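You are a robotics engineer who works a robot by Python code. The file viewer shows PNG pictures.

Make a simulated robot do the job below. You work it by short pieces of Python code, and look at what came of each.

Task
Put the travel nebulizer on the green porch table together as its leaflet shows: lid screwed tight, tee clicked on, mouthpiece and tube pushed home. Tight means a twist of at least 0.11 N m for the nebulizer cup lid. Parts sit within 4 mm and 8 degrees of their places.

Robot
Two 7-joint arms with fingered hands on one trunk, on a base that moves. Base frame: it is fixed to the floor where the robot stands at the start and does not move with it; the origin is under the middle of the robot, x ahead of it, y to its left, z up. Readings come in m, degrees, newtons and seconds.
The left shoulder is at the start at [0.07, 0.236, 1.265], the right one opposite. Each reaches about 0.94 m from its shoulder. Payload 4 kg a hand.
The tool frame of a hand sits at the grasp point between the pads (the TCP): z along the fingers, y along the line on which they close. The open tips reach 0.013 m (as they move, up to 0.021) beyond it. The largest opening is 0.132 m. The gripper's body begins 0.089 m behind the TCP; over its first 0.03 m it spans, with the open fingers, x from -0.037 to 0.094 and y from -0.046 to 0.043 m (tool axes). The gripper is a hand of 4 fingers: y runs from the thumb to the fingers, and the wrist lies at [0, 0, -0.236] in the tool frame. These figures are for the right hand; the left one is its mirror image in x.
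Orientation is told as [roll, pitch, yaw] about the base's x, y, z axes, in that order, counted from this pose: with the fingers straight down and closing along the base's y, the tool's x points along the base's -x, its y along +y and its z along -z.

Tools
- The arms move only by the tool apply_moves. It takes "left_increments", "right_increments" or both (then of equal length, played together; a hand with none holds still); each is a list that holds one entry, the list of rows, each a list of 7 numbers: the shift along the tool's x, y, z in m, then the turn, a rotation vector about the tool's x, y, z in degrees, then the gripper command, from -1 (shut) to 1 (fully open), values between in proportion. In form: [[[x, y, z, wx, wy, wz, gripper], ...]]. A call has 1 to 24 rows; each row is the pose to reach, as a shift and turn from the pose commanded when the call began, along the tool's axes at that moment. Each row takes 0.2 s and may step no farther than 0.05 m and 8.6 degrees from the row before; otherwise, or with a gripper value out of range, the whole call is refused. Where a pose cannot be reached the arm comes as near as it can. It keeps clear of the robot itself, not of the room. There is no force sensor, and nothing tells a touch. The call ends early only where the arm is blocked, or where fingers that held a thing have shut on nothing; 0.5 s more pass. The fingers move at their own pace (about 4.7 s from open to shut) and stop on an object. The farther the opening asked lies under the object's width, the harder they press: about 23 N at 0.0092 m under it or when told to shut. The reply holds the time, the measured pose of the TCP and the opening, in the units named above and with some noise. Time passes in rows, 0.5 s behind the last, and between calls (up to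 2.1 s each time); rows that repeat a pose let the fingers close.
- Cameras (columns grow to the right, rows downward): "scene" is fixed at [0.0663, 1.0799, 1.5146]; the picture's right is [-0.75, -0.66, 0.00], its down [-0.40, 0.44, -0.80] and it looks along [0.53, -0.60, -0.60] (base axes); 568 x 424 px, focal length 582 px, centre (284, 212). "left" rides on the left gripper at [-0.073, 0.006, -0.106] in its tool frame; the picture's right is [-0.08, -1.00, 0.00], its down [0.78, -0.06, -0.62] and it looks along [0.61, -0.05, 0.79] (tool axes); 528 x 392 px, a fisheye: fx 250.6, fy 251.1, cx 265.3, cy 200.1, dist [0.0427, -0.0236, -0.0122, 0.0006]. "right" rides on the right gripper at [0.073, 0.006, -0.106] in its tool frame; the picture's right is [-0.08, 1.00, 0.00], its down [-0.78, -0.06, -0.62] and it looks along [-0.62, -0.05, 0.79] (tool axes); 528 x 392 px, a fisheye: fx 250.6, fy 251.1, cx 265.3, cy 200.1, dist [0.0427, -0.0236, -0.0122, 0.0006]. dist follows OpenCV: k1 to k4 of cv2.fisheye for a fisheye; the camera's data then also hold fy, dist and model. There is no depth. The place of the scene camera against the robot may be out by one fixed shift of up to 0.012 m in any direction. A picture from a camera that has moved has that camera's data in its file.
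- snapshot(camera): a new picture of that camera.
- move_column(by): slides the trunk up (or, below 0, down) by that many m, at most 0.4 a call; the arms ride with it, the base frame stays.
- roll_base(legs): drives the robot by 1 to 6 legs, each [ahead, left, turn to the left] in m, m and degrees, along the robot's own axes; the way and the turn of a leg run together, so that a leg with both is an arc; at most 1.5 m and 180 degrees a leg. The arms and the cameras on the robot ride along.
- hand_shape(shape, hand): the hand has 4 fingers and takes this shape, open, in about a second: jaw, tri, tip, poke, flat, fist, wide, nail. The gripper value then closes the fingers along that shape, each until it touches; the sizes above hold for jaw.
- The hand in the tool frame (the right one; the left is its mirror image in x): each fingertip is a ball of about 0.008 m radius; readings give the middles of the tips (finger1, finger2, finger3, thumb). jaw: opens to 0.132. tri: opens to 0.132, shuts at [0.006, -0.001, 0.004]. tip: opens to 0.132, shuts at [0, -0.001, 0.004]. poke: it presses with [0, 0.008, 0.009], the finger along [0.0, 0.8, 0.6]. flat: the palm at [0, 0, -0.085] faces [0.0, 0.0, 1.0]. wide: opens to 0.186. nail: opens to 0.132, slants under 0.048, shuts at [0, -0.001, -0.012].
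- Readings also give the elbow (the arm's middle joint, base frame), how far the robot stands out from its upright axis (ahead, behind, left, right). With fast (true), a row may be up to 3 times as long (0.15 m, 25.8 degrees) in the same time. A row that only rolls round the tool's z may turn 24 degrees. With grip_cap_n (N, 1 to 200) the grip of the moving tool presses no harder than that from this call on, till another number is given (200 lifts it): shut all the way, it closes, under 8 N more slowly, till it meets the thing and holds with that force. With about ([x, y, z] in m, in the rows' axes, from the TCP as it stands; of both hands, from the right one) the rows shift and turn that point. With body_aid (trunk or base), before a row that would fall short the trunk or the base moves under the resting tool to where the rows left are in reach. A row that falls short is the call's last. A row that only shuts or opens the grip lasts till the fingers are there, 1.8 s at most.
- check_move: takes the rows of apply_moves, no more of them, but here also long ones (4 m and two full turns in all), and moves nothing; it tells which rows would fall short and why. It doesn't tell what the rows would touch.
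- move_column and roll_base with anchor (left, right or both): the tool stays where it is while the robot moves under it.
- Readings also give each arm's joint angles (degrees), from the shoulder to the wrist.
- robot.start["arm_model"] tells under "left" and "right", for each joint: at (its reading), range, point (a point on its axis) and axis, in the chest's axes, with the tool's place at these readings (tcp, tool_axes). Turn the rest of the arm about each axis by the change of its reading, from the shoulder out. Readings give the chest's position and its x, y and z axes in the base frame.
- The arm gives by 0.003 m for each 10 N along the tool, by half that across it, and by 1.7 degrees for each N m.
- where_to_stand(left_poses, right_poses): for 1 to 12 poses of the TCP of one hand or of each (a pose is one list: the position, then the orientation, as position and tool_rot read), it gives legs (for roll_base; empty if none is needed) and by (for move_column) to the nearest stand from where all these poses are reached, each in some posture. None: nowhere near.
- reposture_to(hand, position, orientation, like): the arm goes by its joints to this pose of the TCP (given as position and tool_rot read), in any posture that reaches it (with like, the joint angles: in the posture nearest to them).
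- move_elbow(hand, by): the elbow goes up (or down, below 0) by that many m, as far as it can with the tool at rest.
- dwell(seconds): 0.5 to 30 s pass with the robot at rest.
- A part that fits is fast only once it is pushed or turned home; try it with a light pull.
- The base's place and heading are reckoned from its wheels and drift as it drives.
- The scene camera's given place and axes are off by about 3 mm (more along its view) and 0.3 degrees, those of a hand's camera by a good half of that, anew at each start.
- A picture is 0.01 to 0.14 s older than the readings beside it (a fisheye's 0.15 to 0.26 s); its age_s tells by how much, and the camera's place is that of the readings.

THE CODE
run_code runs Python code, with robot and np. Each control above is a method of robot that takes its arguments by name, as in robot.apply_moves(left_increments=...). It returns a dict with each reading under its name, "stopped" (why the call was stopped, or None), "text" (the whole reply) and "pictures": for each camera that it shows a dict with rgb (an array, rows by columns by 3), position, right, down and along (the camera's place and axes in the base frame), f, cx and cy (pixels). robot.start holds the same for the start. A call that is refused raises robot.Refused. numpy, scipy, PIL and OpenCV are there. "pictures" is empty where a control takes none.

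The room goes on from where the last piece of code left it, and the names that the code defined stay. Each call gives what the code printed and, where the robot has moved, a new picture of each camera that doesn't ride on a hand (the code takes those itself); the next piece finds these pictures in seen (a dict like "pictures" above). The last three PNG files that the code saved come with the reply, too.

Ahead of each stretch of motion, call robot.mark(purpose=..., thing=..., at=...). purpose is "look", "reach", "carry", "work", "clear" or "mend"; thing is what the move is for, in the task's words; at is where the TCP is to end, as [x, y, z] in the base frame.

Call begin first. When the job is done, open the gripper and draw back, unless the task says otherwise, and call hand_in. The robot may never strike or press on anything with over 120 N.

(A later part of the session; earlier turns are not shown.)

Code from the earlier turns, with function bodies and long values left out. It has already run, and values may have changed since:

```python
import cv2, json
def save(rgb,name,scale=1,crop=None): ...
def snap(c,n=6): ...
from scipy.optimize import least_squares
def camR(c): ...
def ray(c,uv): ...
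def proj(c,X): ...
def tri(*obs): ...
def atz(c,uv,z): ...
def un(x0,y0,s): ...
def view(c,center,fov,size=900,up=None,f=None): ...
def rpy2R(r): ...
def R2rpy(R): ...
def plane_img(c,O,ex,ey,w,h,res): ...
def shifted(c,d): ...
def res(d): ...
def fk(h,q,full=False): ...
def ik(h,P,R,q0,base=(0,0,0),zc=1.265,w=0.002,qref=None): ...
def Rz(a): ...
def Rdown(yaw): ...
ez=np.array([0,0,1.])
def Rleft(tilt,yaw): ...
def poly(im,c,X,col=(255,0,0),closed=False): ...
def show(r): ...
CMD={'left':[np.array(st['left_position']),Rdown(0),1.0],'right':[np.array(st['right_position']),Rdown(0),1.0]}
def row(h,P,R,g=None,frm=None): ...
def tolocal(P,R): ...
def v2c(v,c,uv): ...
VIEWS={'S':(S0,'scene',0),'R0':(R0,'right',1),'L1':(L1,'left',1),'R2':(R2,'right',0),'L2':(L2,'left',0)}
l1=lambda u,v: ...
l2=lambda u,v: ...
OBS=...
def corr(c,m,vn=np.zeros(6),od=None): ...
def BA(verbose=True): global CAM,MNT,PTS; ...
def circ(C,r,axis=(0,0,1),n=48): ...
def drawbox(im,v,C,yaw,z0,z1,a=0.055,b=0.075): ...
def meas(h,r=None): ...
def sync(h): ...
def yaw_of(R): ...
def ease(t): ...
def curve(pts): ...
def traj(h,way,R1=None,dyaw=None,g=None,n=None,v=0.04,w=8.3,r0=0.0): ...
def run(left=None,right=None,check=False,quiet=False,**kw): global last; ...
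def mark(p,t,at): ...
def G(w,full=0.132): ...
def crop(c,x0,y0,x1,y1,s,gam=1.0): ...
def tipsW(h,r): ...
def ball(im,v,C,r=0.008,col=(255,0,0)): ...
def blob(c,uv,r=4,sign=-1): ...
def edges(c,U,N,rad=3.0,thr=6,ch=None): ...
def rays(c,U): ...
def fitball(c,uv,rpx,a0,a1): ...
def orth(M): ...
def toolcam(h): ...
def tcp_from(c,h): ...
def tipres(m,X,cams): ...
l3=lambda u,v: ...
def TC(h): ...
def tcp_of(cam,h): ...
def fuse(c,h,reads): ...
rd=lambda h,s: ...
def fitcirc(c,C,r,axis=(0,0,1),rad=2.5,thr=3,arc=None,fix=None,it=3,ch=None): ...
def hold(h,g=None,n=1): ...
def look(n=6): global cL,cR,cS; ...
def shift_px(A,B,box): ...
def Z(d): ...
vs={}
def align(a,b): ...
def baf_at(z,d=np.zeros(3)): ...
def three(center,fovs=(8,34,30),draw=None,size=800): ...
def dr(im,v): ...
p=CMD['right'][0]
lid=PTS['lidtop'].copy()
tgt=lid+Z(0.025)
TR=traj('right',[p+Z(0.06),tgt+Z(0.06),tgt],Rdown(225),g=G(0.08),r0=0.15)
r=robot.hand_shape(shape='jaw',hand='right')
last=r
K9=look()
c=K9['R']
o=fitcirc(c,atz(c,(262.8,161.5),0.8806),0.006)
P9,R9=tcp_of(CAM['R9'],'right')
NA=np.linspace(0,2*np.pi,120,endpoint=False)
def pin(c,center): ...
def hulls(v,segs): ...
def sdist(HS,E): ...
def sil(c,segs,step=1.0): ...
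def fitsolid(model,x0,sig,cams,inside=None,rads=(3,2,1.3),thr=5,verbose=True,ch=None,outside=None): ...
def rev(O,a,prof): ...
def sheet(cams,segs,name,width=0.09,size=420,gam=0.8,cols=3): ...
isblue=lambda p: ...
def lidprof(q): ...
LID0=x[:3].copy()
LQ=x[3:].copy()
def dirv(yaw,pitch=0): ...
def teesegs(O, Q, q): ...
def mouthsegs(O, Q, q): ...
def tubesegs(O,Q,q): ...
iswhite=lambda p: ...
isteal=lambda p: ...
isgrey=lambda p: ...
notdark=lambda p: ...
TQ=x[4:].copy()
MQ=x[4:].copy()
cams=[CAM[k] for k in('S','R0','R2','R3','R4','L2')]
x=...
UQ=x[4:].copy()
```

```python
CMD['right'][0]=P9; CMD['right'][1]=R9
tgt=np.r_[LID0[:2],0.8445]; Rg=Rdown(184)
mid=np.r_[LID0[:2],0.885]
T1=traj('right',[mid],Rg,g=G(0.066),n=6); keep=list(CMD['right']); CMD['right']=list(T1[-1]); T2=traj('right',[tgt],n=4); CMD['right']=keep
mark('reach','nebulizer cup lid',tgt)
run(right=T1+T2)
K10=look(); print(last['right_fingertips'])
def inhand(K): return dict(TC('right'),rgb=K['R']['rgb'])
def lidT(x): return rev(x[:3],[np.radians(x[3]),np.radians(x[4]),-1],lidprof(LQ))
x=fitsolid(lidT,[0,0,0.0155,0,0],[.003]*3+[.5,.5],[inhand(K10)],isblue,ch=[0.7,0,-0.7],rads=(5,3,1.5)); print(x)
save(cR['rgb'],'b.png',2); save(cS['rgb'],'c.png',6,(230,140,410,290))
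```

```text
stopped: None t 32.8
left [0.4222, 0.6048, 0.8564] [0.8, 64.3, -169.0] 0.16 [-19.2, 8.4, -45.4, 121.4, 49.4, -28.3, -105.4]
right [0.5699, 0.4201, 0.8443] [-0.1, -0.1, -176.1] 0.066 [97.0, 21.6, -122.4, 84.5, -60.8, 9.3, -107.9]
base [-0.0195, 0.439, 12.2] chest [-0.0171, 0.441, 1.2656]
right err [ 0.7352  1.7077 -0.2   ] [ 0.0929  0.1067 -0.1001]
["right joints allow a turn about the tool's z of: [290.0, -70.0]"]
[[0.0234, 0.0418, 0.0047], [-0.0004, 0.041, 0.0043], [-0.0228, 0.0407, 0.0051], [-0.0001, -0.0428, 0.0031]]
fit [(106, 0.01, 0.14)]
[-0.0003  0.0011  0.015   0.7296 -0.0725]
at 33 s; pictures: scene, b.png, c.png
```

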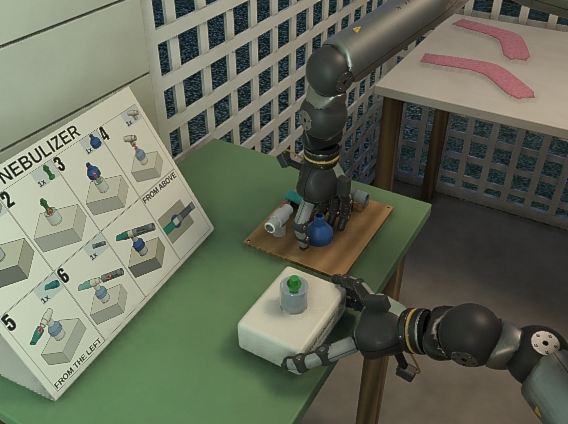

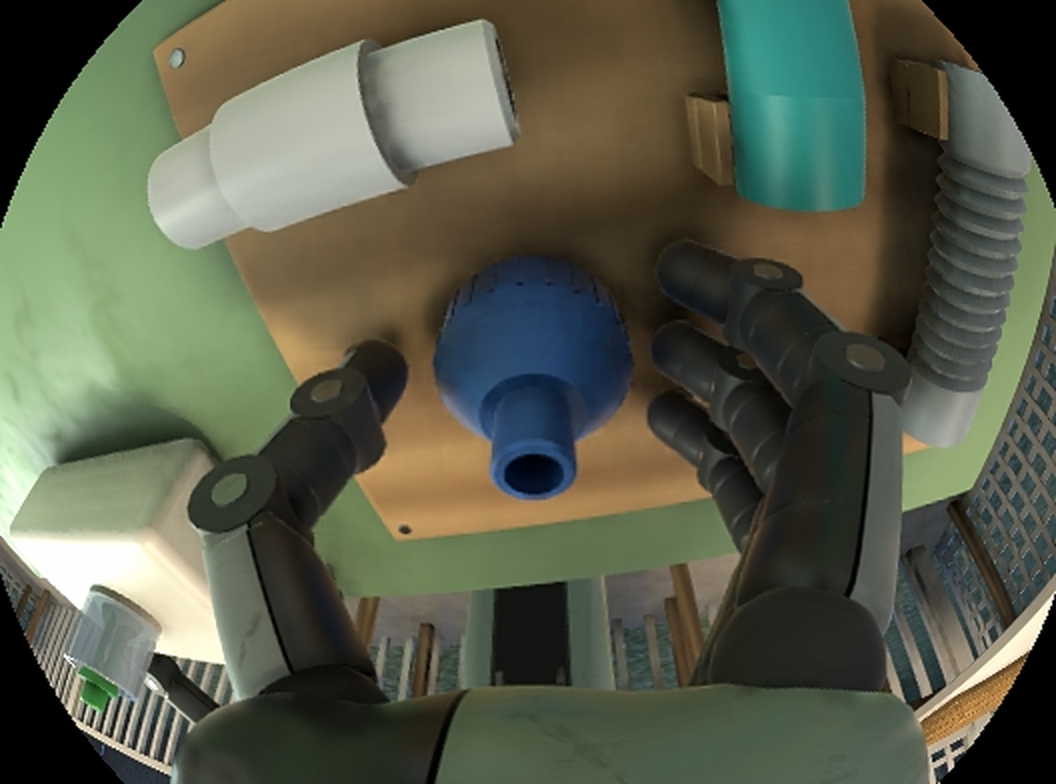

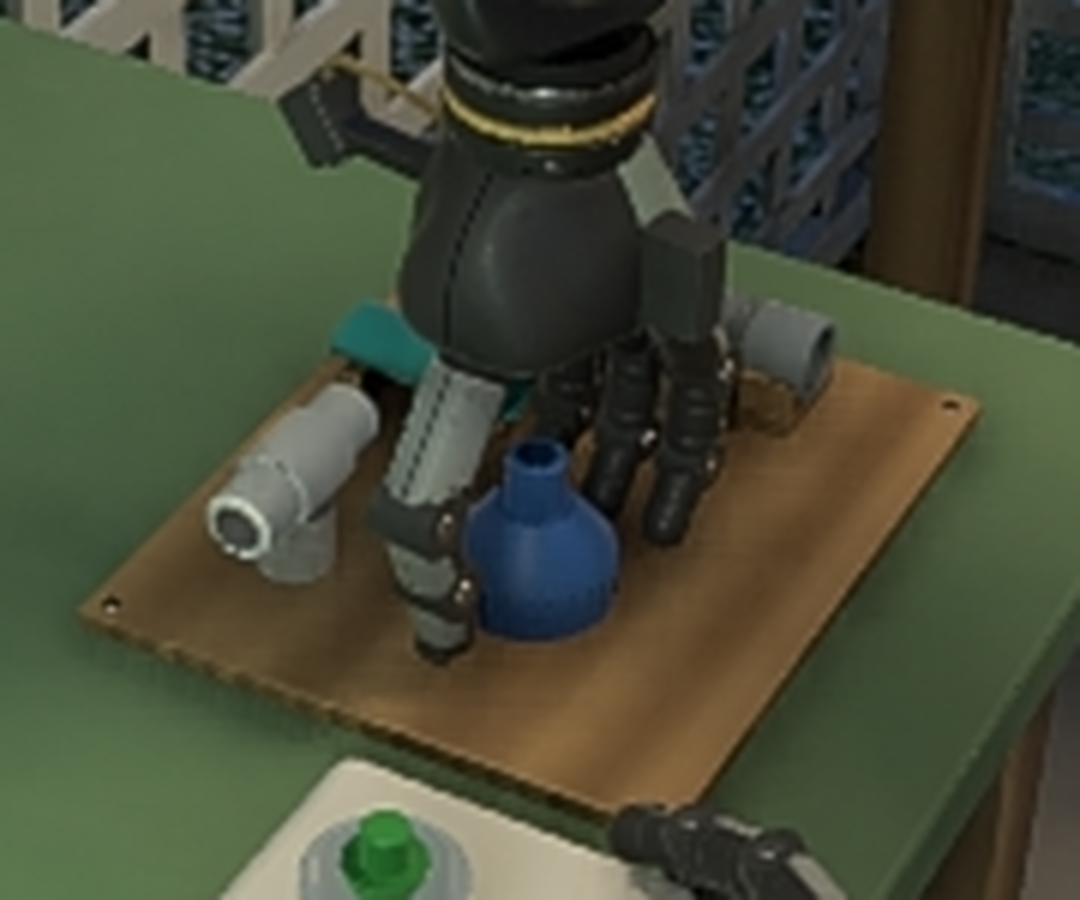

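```python
run(right=hold('right',-1),grip_cap_n=11)
K11=look(); print(last['right_fingertips'])
x=fitsolid(lidT,[0,0,0.0155,0,0],[.003]*3+[.5,.5],[inhand(K11)],isblue,ch=[0.7,0,-0.7],rads=(5,3,1.5)); print(x)
save(cR['rgb'],'b.png',2); save(cS['rgb'],'c.png',6,(230,140,410,290))
```

```text
stopped: None t 35.1
left [0.4221, 0.6047, 0.8564] [0.7, 64.2, -169.0] 0.1589 [-19.2, 8.5, -45.4, 121.4, 49.3, -28.3, -105.3]
right [0.5698, 0.4201, 0.8443] [-0.1, -0.1, -176.1] 0.038 [97.0, 21.6, -122.4, 84.5, -60.8, 9.3, -107.9]
base [-0.0195, 0.439, 12.2] chest [-0.0171, 0.4409, 1.2656]
right err [ 0.6352  1.7077 -0.2   ] [ 0.0929  0.1067 -0.1001]
["right joints allow a turn about the tool's z of: [290.0, -70.0]"]
[[0.0227, 0.0206, 0.0053], [0.0003, 0.0302, 0.004], [-0.0228, 0.0205, 0.0047], [-0.0004, -0.033, 0.0046]]
fit [(82, 0.01, 0.08)]
[-0.     -0.0004  0.0147  0.8306  0.0382]
at 35 s; pictures: scene, b.png, c.png
```

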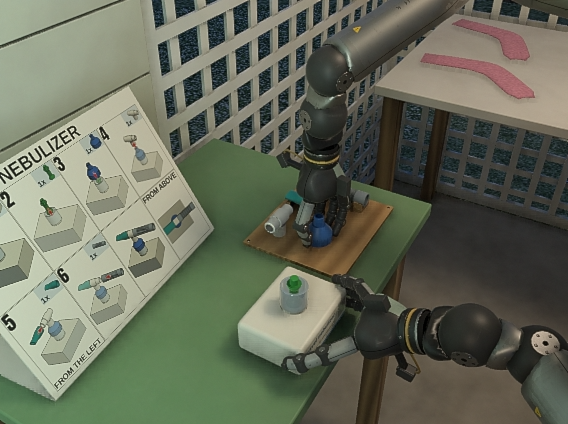

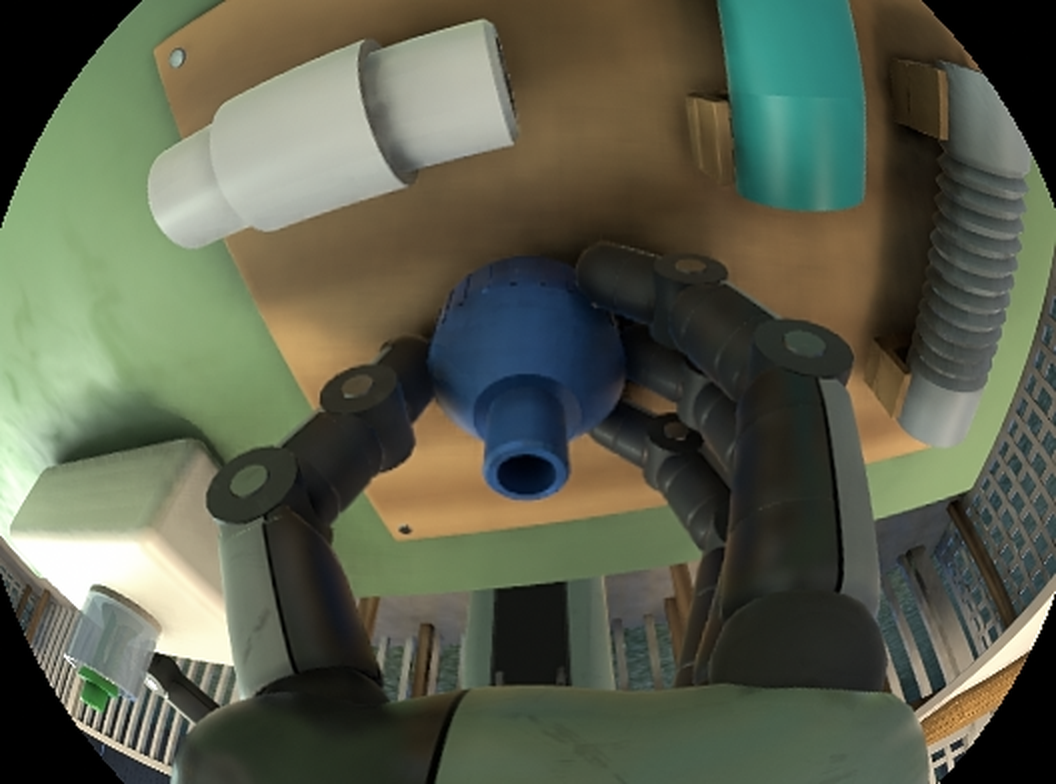

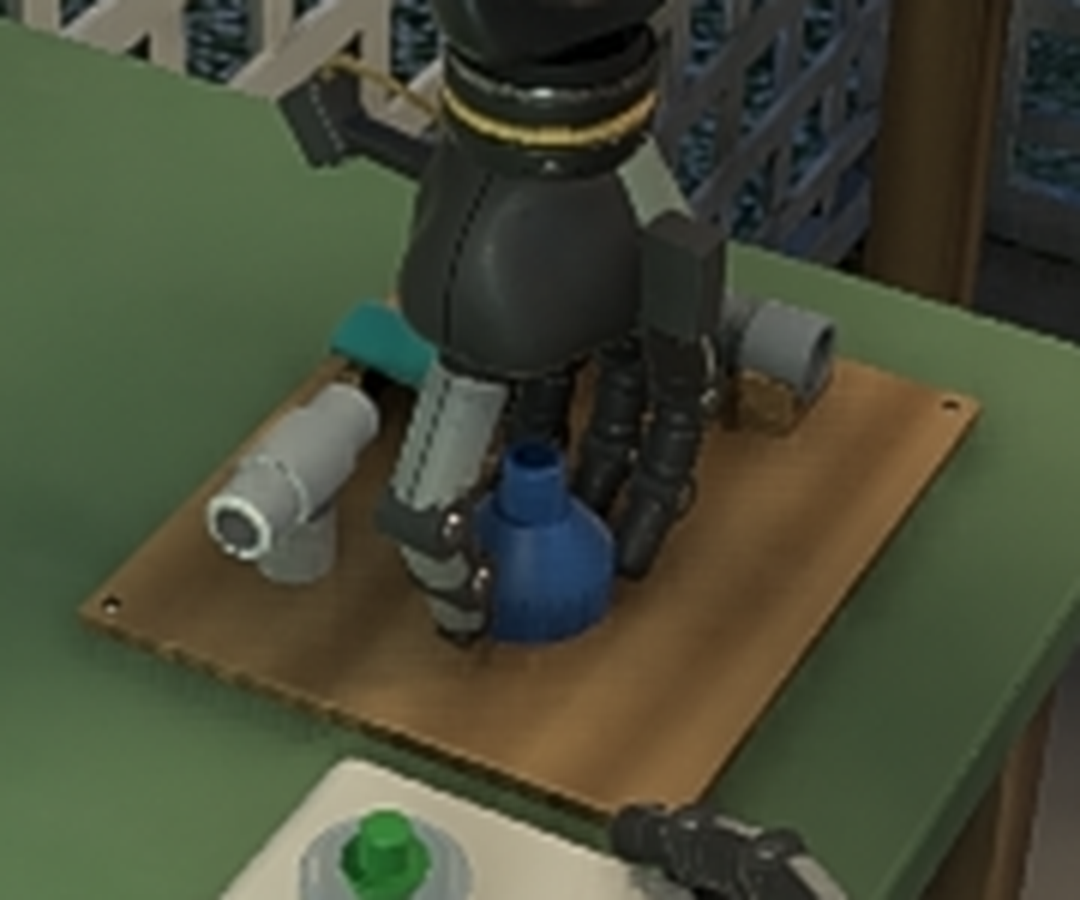

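```python
cup=PTS['cuptop'].copy()
LT=np.array([0.0002,-0.0004,0.015])
p=CMD['right'][0]; Rg=Rdown(264); tgt=np.r_[cup[:2],0.923]-Rg@LT
TR=traj('right',[np.r_[p[:2],0.99],np.r_[tgt[:2],0.995],tgt],Rg,dyaw=80,r0=0.2)
print(len(TR)); run(right=TR,check=True)
mark('carry','nebulizer cup lid',tgt)
run(right=TR)
def dr(im,v):
    poly(im,v,circ(cup,0.021)); poly(im,v,circ(cup-Z(.04),0.021))
K12=three(cup+Z(0.01),(9,38,44),draw=dr)
x=fitsolid(lidT,[0,0,0.0155,0,0],[.003]*3+[.5,.5],[inhand(K12)],isblue,ch=[0.7,0,-0.7],rads=(5,3,1.5)); print(x)
def lidW(x): return rev(x[:3],[np.radians(x[3]),np.radians(x[4]),1],lidprof(LQ))
x=fitsolid(lidW,[cup[0],cup[1],0.924,0,0],[.004]*3+[4,4],[K12[k] for k in 'SLR'],isblue,ch=[0.7,0,-0.7],rads=(5,3,1.5)); print(x,cup)
```

```text
14
every row is in reach
right fingertips at the last pose, as now bent (base frame): [[0.486, 0.635, 0.933], [0.492, 0.612, 0.933], [0.482, 0.59, 0.933], [0.43, 0.618, 0.934]]
stopped: None t 38.3
left [0.4221, 0.6048, 0.8564] [0.7, 64.2, -169.0] 0.1599 [-19.2, 8.4, -45.5, 121.4, 49.4, -28.3, -105.5]
right [0.4632, 0.6157, 0.9398] [-0.3, 0.3, -96.1] 0.0384 [110.6, -5.0, -121.1, 85.4, -58.2, 23.1, -160.0]
base [-0.0195, 0.439, 12.2] chest [-0.0184, 0.4412, 1.2651]
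right err [1.4853 3.252  1.8   ] [ 0.3299  0.2667 -0.0992]
["right joints allow a turn about the tool's z of: [340.0, -30.0]"]
fit [(162, -0.01, 0.21)]
[-0.0003 -0.0005  0.0147  0.8561  0.0439]
fit [(175, -0.24, 0.54), (67, 0.42, 0.6), (163, 0.09, 0.26)]
[ 0.4618  0.6153  0.924   0.6395 -0.1443] [0.4613 0.6127 0.9166]
at 38 s; pictures: scene, S.png, L.png, R.png
```

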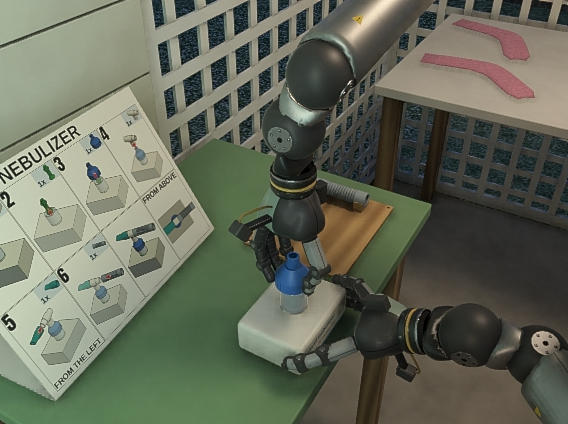

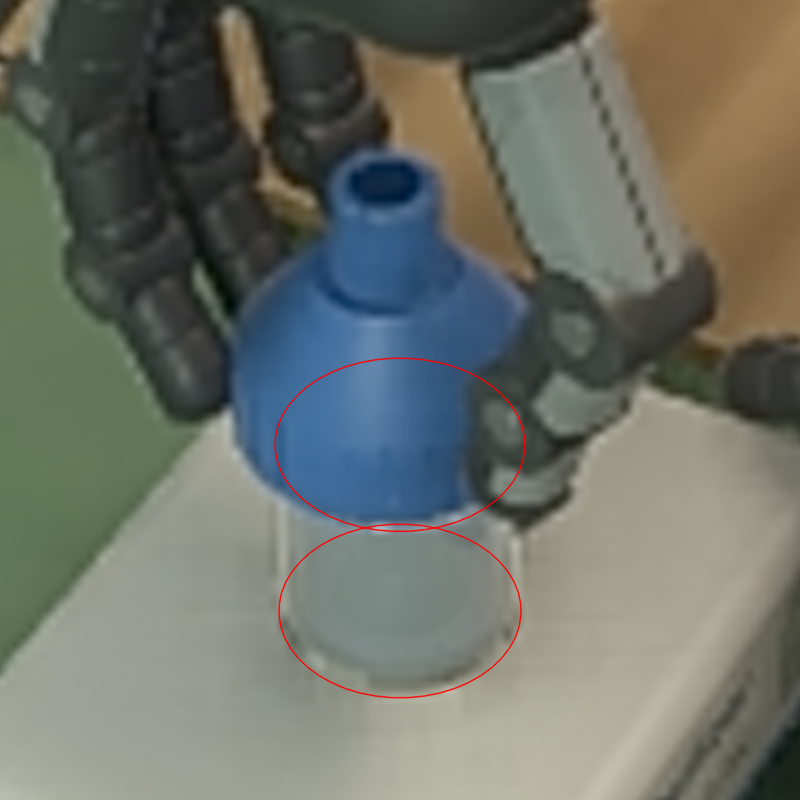

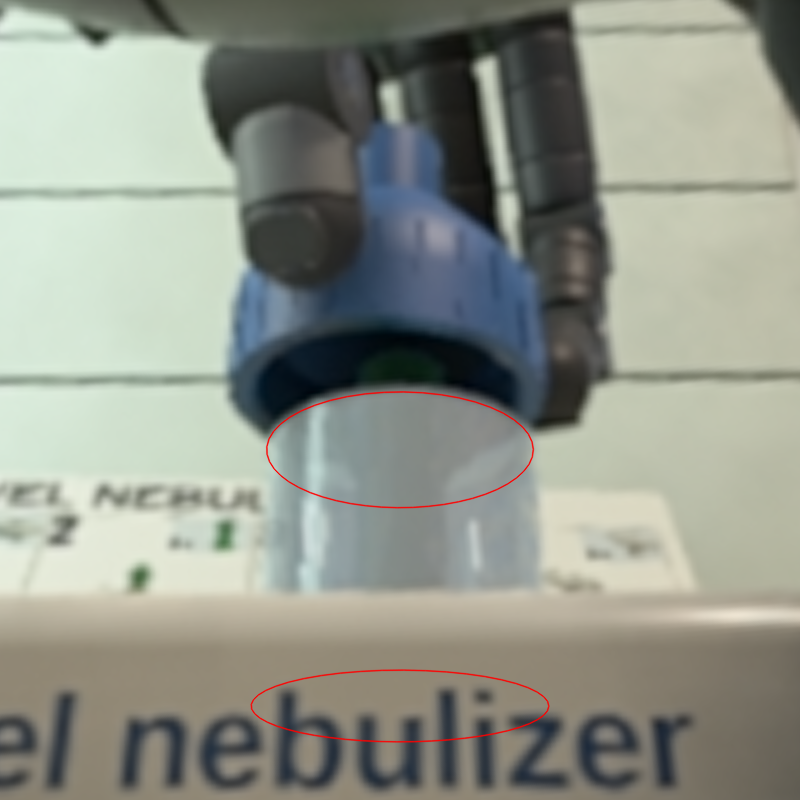

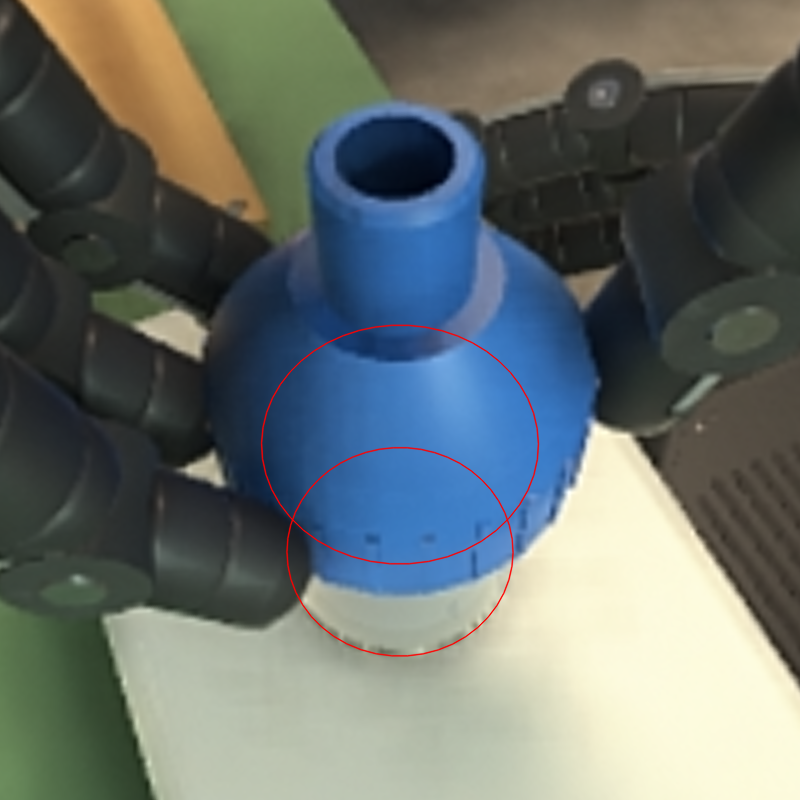

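```python
Lref=dict(K12['L']); v=vs['L']; Lref['position']=Lref['position']+(-4*v['right']+4*v['down'])/6350
P,R=tcp_of(K12['R'],'right'); print(P)
CMD['right'][0]=P.copy()
off=P-np.array([x[0],x[1]-0.0002,x[2]])
def lid_at(z): return np.r_[cup[:2],z]+off
TR=[(lid_at(z),CMD['right'][1],-1) for z in (0.9215,0.919,0.916,0.913,0.9105,0.909)]
mark('carry','nebulizer cup lid',TR[-1][0])
run(right=TR)
def lidstate(K,z):
    x=fitsolid(lidT,[0,0,0.0155,0,0],[.003]*3+[.5,.5],[inhand(K)],isblue,ch=[0.7,0,-0.7],rads=(5,3,1.5),verbose=False); print('in hand',x)
    x=fitsolid(lidW,[cup[0],cup[1],z,0,0],[.004]*3+[4,4],[K[k] for k in 'SLR'],isblue,ch=[0.7,0,-0.7],rads=(5,3,1.5)); print('lid',x,(x[:3]-cup)*1000); return x
K13=three(cup+Z(0.01),(9,38,44),draw=dr); x=lidstate(K13,0.910); print(tcp_of(K13['R'],'right')[0]-CMD['right'][0],last['right_fingertips'])
```

```text
[0.4627 0.6159 0.9395]
stopped: None t 39.8
left [0.4221, 0.6049, 0.8564] [0.7, 64.1, -169.0] 0.16 [-19.1, 8.3, -45.4, 121.2, 49.4, -28.3, -105.5]
right [0.4618, 0.6127, 0.9284] [0.0, 0.1, -96.1] 0.0391 [109.5, -5.3, -121.9, 85.4, -57.7, 21.8, -159.8]
base [-0.0195, 0.439, 12.2] chest [-0.0193, 0.4413, 1.2642]
right err [-0.4525 -0.8148  3.9209] [ 0.0994 -0.0105 -0.1   ]
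["right joints allow a turn about the tool's z of: [340.0, -30.0]"]
in hand [-0.0002 -0.0008  0.0138  0.9806  0.0953]
fit [(179, -0.17, 0.64), (93, 0.36, 0.25), (161, 0.02, 0.22)]
lid [0.4616 0.612  0.9141 0.1936 0.3923] [ 0.2883 -0.7257 -2.5553]
[ 0.0003 -0.0014  0.0038] [[0.0228, 0.0203, 0.0053], [0.0003, 0.0302, 0.004], [-0.0228, 0.0211, 0.0045], [-0.0002, -0.0323, 0.0029]]
at 40 s; pictures: scene, S.png, L.png, R.png
```

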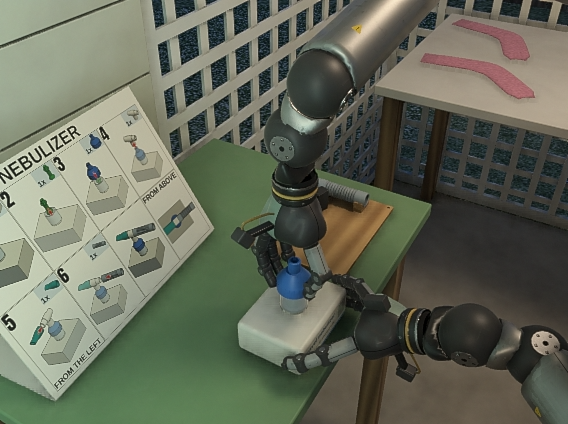

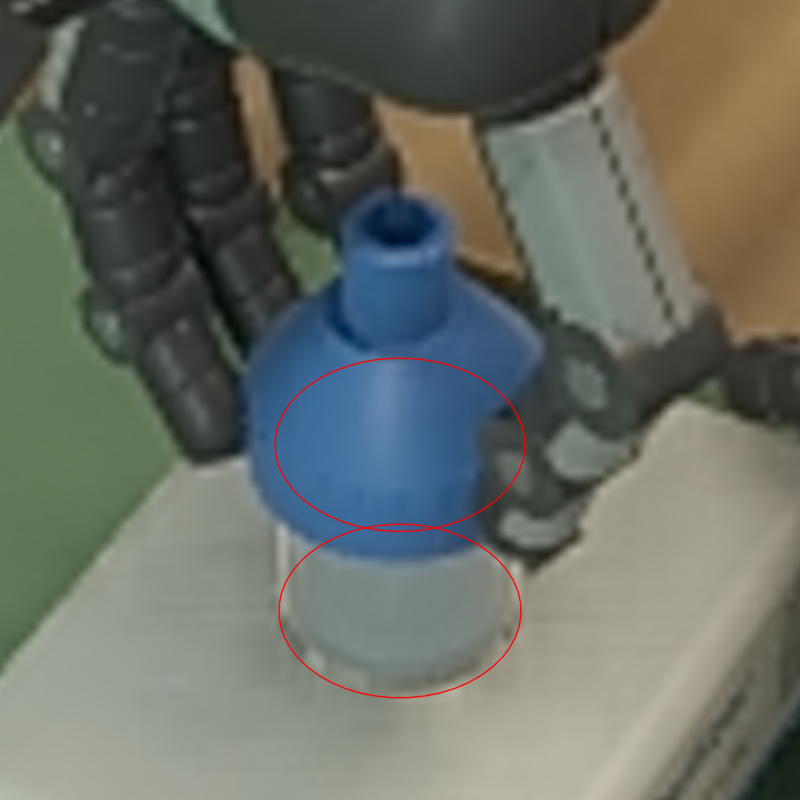

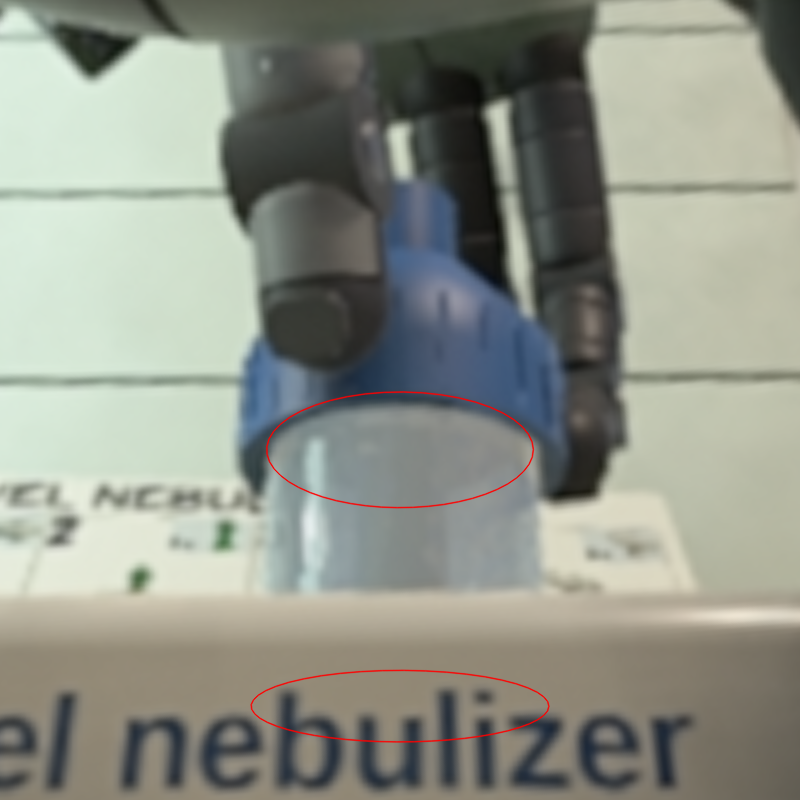

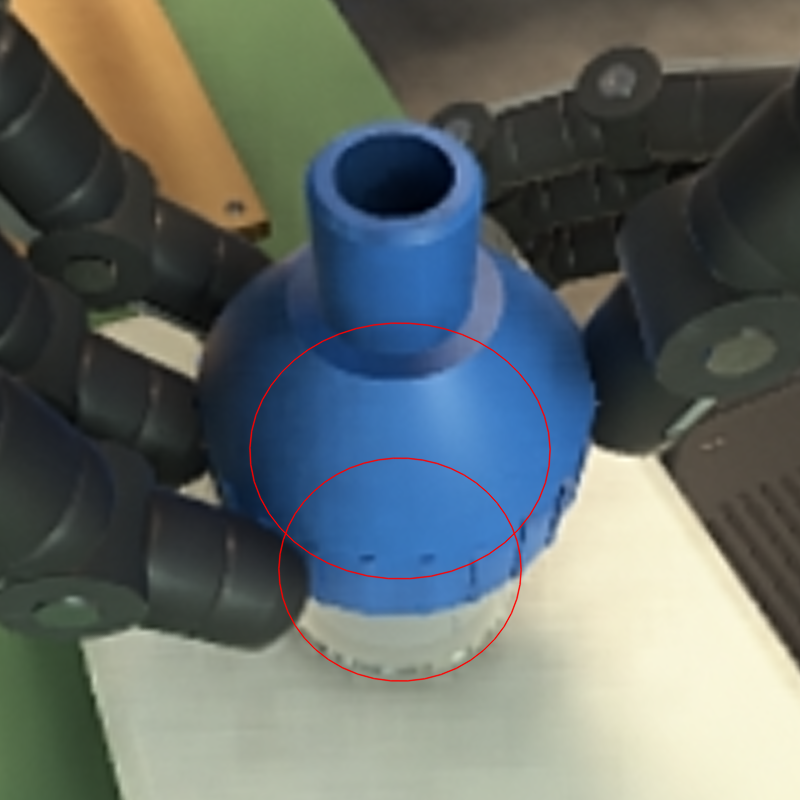

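```python
def twist(deg,dz,step=15,axisT=(0,-0.0006,0)):
    P0,R0_,g=CMD['right']; a=np.array(axisT); n=int(np.ceil(abs(deg)/step)); out=[]
    for i in range(1,n+1):
        R=R0_@Rz(deg*i/n); out.append((P0+R0_@a-R@a+Z(dz*i/n),R,g))
    return out
mark('work','nebulizer cup lid',CMD['right'][0])
run(right=twist(320,0),check=True)
try: run(right=twist(135,0))
except robot.Refused as e:
    print(e); run(right=twist(135,0,8.4))
K14=three(cup+Z(0.01),(9,38,44),draw=dr); x=lidstate(K14,0.912); print(tcp_of(K14['R'],'right')[0]-CMD['right'][0],last['right_fingertips'])
```

```text
right hand would fall short: row 13, 14, 15, 16, 17, 18, 19, 20, 21, 22 (row 13: joint 3, 7 at its end (1 is at the shoulder); short by 0.002 m and 136.0 degrees; another posture of the arm reaches the last pose; with body_aid the robot looks for a place from which the rows are in reach)
right fingertips at the last pose, as now bent (base frame): [[0.466, 0.643, 0.918], [0.487, 0.63, 0.918], [0.492, 0.605, 0.918], [0.435, 0.595, 0.92]]
stopped: None t 41.9
left [0.4222, 0.6047, 0.8564] [0.8, 64.2, -168.9] 0.1599 [-19.1, 8.4, -45.4, 121.3, 49.4, -28.4, -105.4]
right [0.4618, 0.6119, 0.9269] [0.0, -0.2, 129.1] 0.039 [100.8, -1.6, -109.8, 82.6, -71.2, 13.2, -31.9]
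base [-0.0195, 0.439, 12.2] chest [-0.0183, 0.4392, 1.2664]
right err [ 0.6105 -1.2999  2.4209] [0.1553 0.126  0.1   ]
["right joints allow a turn about the tool's z of: [210.0, -160.0]"]
in hand [-0.0002 -0.0004  0.0133  0.9246  0.0951]
fit [(199, -0.33, 0.62), (46, 0.11, 0.37), (188, 0.15, 0.17)]
lid [ 0.4613  0.6126  0.913   0.488  -0.6704] [-0.0291 -0.0924 -3.6818]
[ 0.0002 -0.0016  0.0024] [[0.0228, 0.0203, 0.0053], [0.0003, 0.0302, 0.004], [-0.0228, 0.0211, 0.0045], [-0.0002, -0.0323, 0.0029]]
at 42 s; pictures: scene, S.png, L.png, R.png
```

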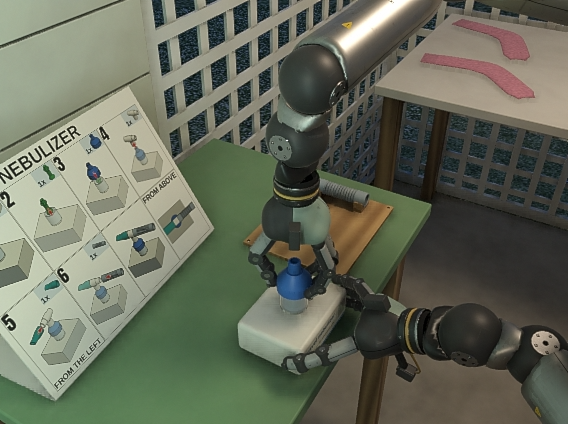

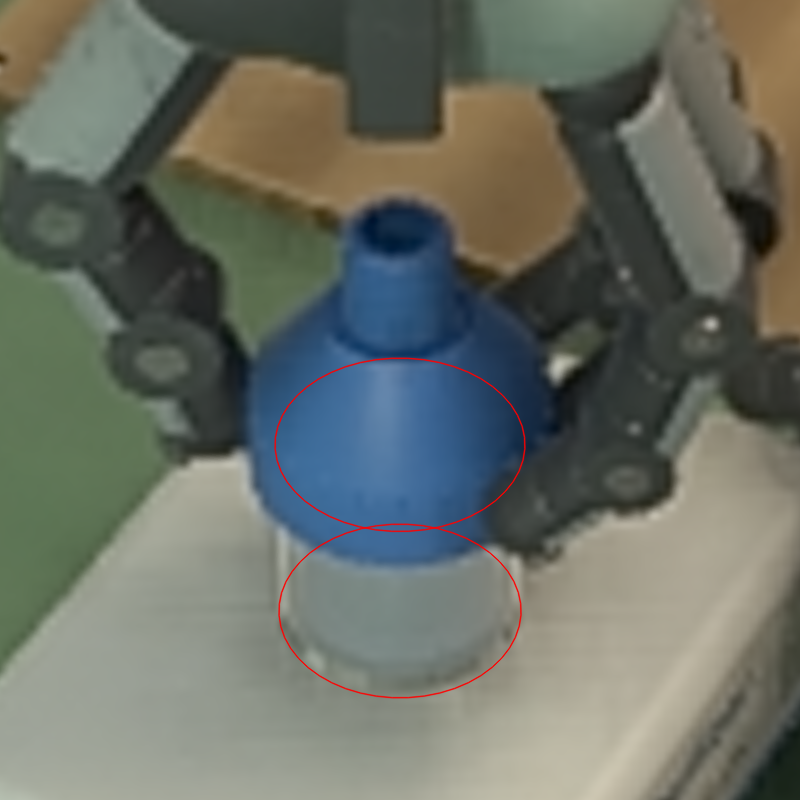

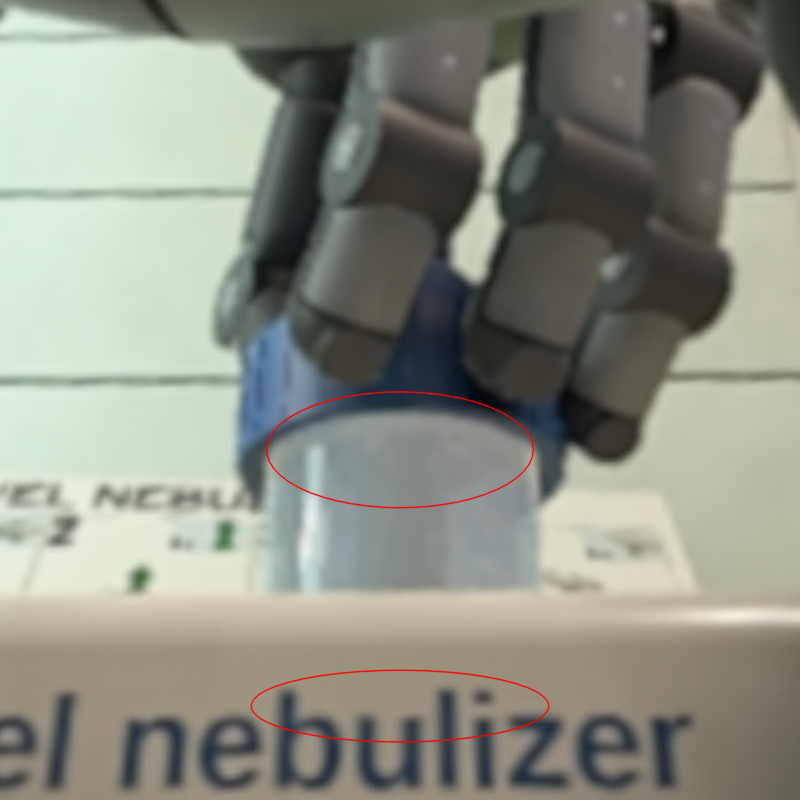

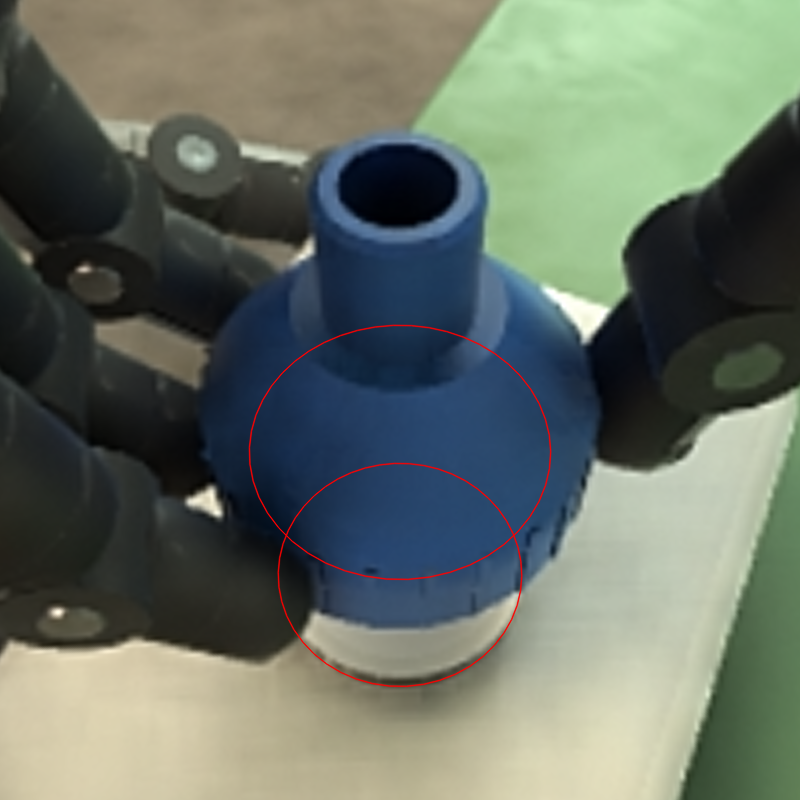

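```python
def ribs(K,name=None):
    """unrolled grip band as the right camera sees it, angle in the tool frame"""
    c=inhand(K); x=fitsolid(lidT,[0,0,0.014,0,0],[.003]*3+[.5,.5],[c],isblue,ch=[0.7,0,-0.7],rads=(5,3,1.5),verbose=False)
    a=np.radians(np.arange(-65,35,0.1)); h=np.arange(0.02,-0.002,-0.00015)
    A,H=np.meshgrid(a,h); X=np.stack([x[0]+0.0255*np.cos(A),x[1]+0.0255*np.sin(A),x[2]-H],-1)
    m=(proj(c,X)-.5).astype(np.float32); im=cv2.remap(np.float32(c['rgb']),m[...,0],m[...,1],cv2.INTER_CUBIC)
    g=im.sum(2); return np.clip(128+500*(g/cv2.GaussianBlur(g,(0,0),sigmaX=60,sigmaY=0.5)-1),0,255)
run(right=twist(172.5,-0.0007))
K15=three(cup+Z(0.01),(9,38,44),draw=dr); x=lidstate(K15,0.9115); print(tcp_of(K15['R'],'right')[0]-CMD['right'][0],last['right_fingertips'])
save(np.vstack([ribs(K) for K in (K12,K13,K14,K15)]),'a.png')
```

```text
stopped: None t 44.7
left [0.4221, 0.6047, 0.8564] [0.8, 64.2, -168.9] 0.1599 [-19.1, 8.4, -45.4, 121.3, 49.3, -28.4, -105.3]
right [0.4618, 0.613, 0.9247] [-0.2, 0.1, -43.4] 0.039 [99.8, -1.9, -108.8, 81.5, -72.5, 12.6, 139.7]
base [-0.0195, 0.439, 12.2] chest [-0.0183, 0.4393, 1.2666]
right err [-0.2688 -1.0127  0.9209] [-0.0764  0.2101  0.1002]
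["right joints allow a turn about the tool's z of: [30.0, -340.0]"]
in hand [-0.0003 -0.0005  0.0136  0.9652  0.0124]
fit [(155, -0.67, 0.65), (105, 0.2, 0.33), (146, -0.08, 0.16)]
lid [ 0.4612  0.6127  0.9115 -0.5774  0.4261] [-0.113   0.0005 -5.131 ]
[-0.0006 -0.0011  0.001 ] [[0.0228, 0.0203, 0.0053], [0.0003, 0.0302, 0.004], [-0.0228, 0.0211, 0.0045], [-0.0002, -0.0323, 0.0029]]
at 45 s; pictures: scene, L.png, R.png, a.png
```

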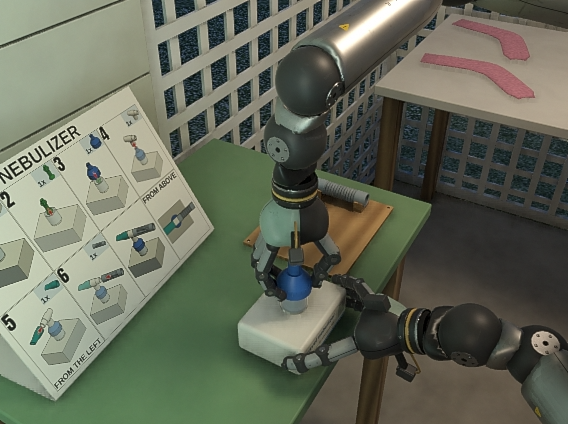

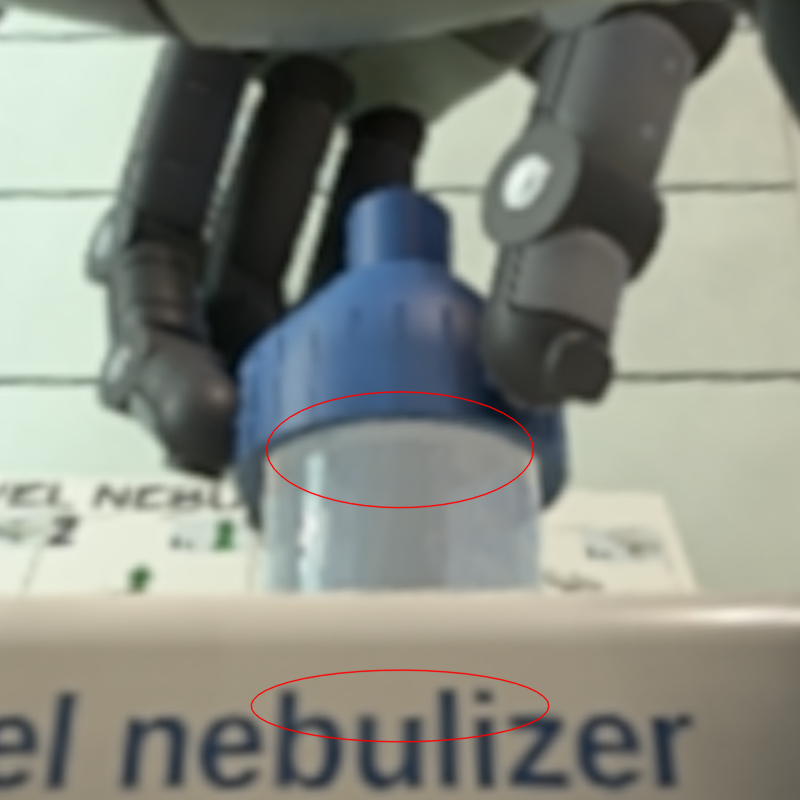

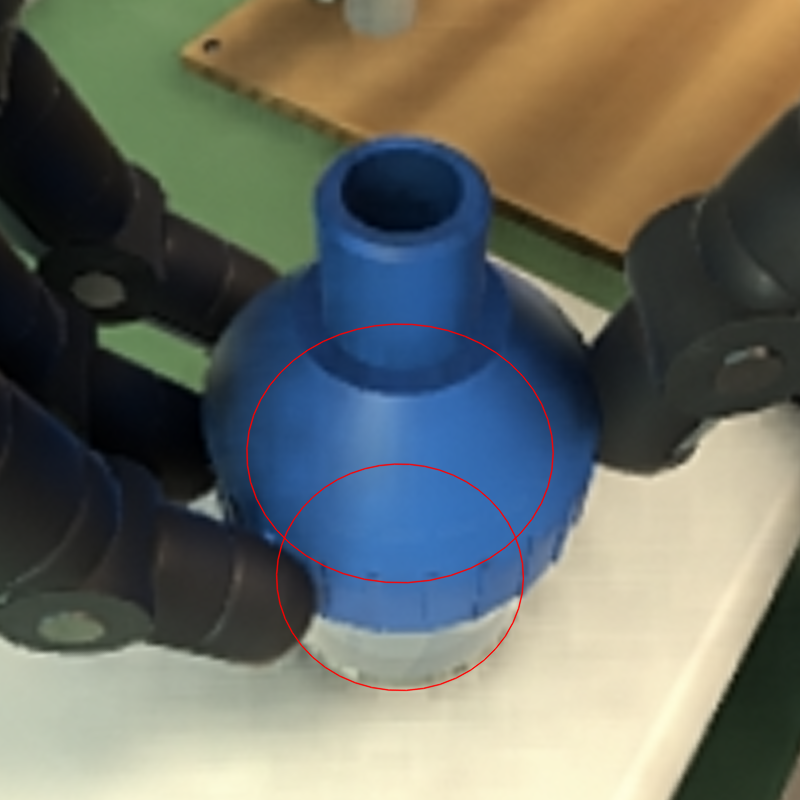

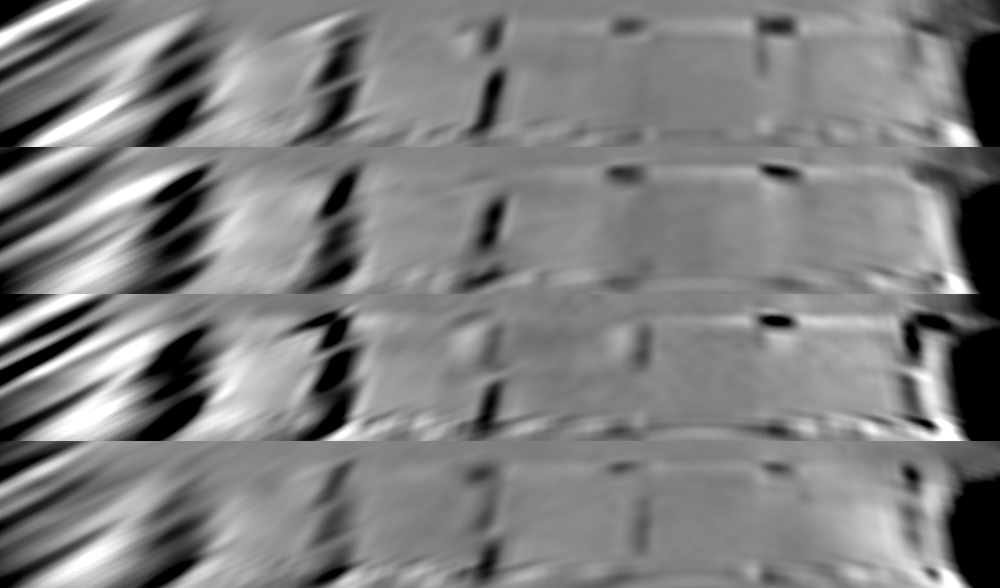

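```python
run(right=twist(22.5,-0.0001,12))
K16=look(); x=lidstate(K16,0.9113); print(tcp_of(K16['R'],'right')[0]-CMD['right'][0],last['right_fingertips'])
save(np.vstack([ribs(K) for K in (K14,K15,K16)]),'a.png')
```

```text
stopped: None t 45.4
left [0.4221, 0.6047, 0.8564] [0.8, 64.2, -168.9] 0.1599 [-19.1, 8.3, -45.5, 121.4, 49.4, -28.4, -105.5]
right [0.462, 0.6129, 0.9245] [-0.2, 0.3, -66.0] 0.039 [100.2, -1.8, -109.2, 81.8, -71.9, 13.0, 162.5]
base [-0.0195, 0.439, 12.2] chest [-0.0198, 0.4409, 1.2653]
right err [-0.2039 -0.9215  0.8209] [0.1927 0.3047 0.0005]
["right joints allow a turn about the tool's z of: [10.0, -360.0]"]
in hand [-0.0003 -0.0006  0.0135  0.996   0.0218]
fit [(194, -0.35, 0.54), (99, 0.2, 0.35), (178, 0.0, 0.21)]
lid [ 0.4612  0.6128  0.9113 -0.0563  0.6632] [-0.1172  0.1116 -5.3087]
[-0.0005 -0.0005  0.0012] [[0.0228, 0.0203, 0.0053], [0.0003, 0.0302, 0.004], [-0.0228, 0.0211, 0.0045], [-0.0002, -0.0323, 0.0029]]
at 45 s; pictures: scene, a.png
```

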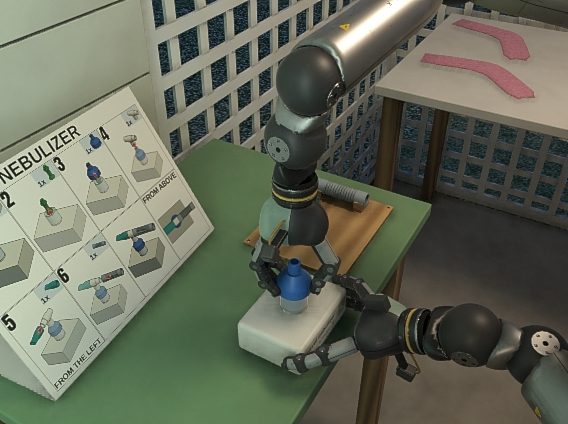

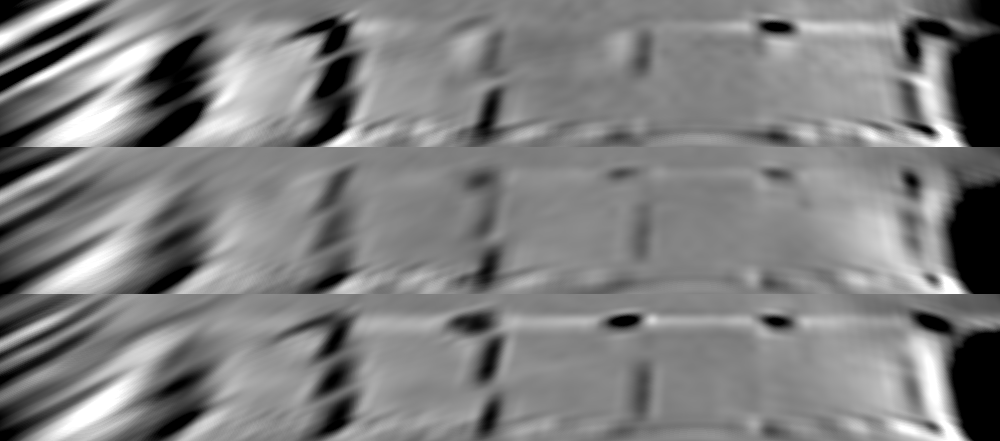

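```python
mark('work','nebulizer cup lid',CMD['right'][0])
T1=hold('right',G(0.064)); keep=list(CMD['right']); CMD['right']=list(T1[-1]); T2=twist(-150,0.001,22); CMD['right']=keep
run(right=T1+T2,quiet=True); print(last['right_gripper_width'],last['stopped'])
run(right=twist(-150,0.0,22))
K17=look(); x=lidstate(K17,0.9113); print(tcp_of(K17['R'],'right')[0]-CMD['right'][0],last['right_fingertips'])
save(cR['rgb'],'b.png',2)
```

```text
0.0645 None
stopped: None t 50.8
left [0.4221, 0.6047, 0.8564] [0.8, 64.2, -169.0] 0.1589 [-19.2, 8.3, -45.5, 121.4, 49.5, -28.3, -105.5]
right [0.4611, 0.6134, 0.9235] [-0.2, -0.1, -126.3] 0.0645 [113.2, -7.7, -128.0, 86.7, -49.8, 25.3, -125.5]
base [-0.0195, 0.439, 12.2] chest [-0.0184, 0.4413, 1.266]
right err [-1.0412  0.1752 -1.1791] [ 0.0372  0.2205 -0.3002]
["right joints allow a turn about the tool's z of: [310.0, -60.0]"]
in hand [ 0.0003 -0.0001  0.0115  0.6473 -0.1588]
fit [(102, -0.09, 0.3), (135, 0.3, 0.61), (205, 0.16, 0.21)]
lid [0.4615 0.6129 0.9111 0.0851 0.0747] [ 0.1755  0.2202 -5.5844]
[-0.0004 -0.0002 -0.0015] [[0.0231, 0.0401, 0.0049], [0.0, 0.0408, 0.0051], [-0.0228, 0.0398, 0.0049], [0.0, -0.0419, 0.0041]]
at 51 s; pictures: scene, b.png
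```

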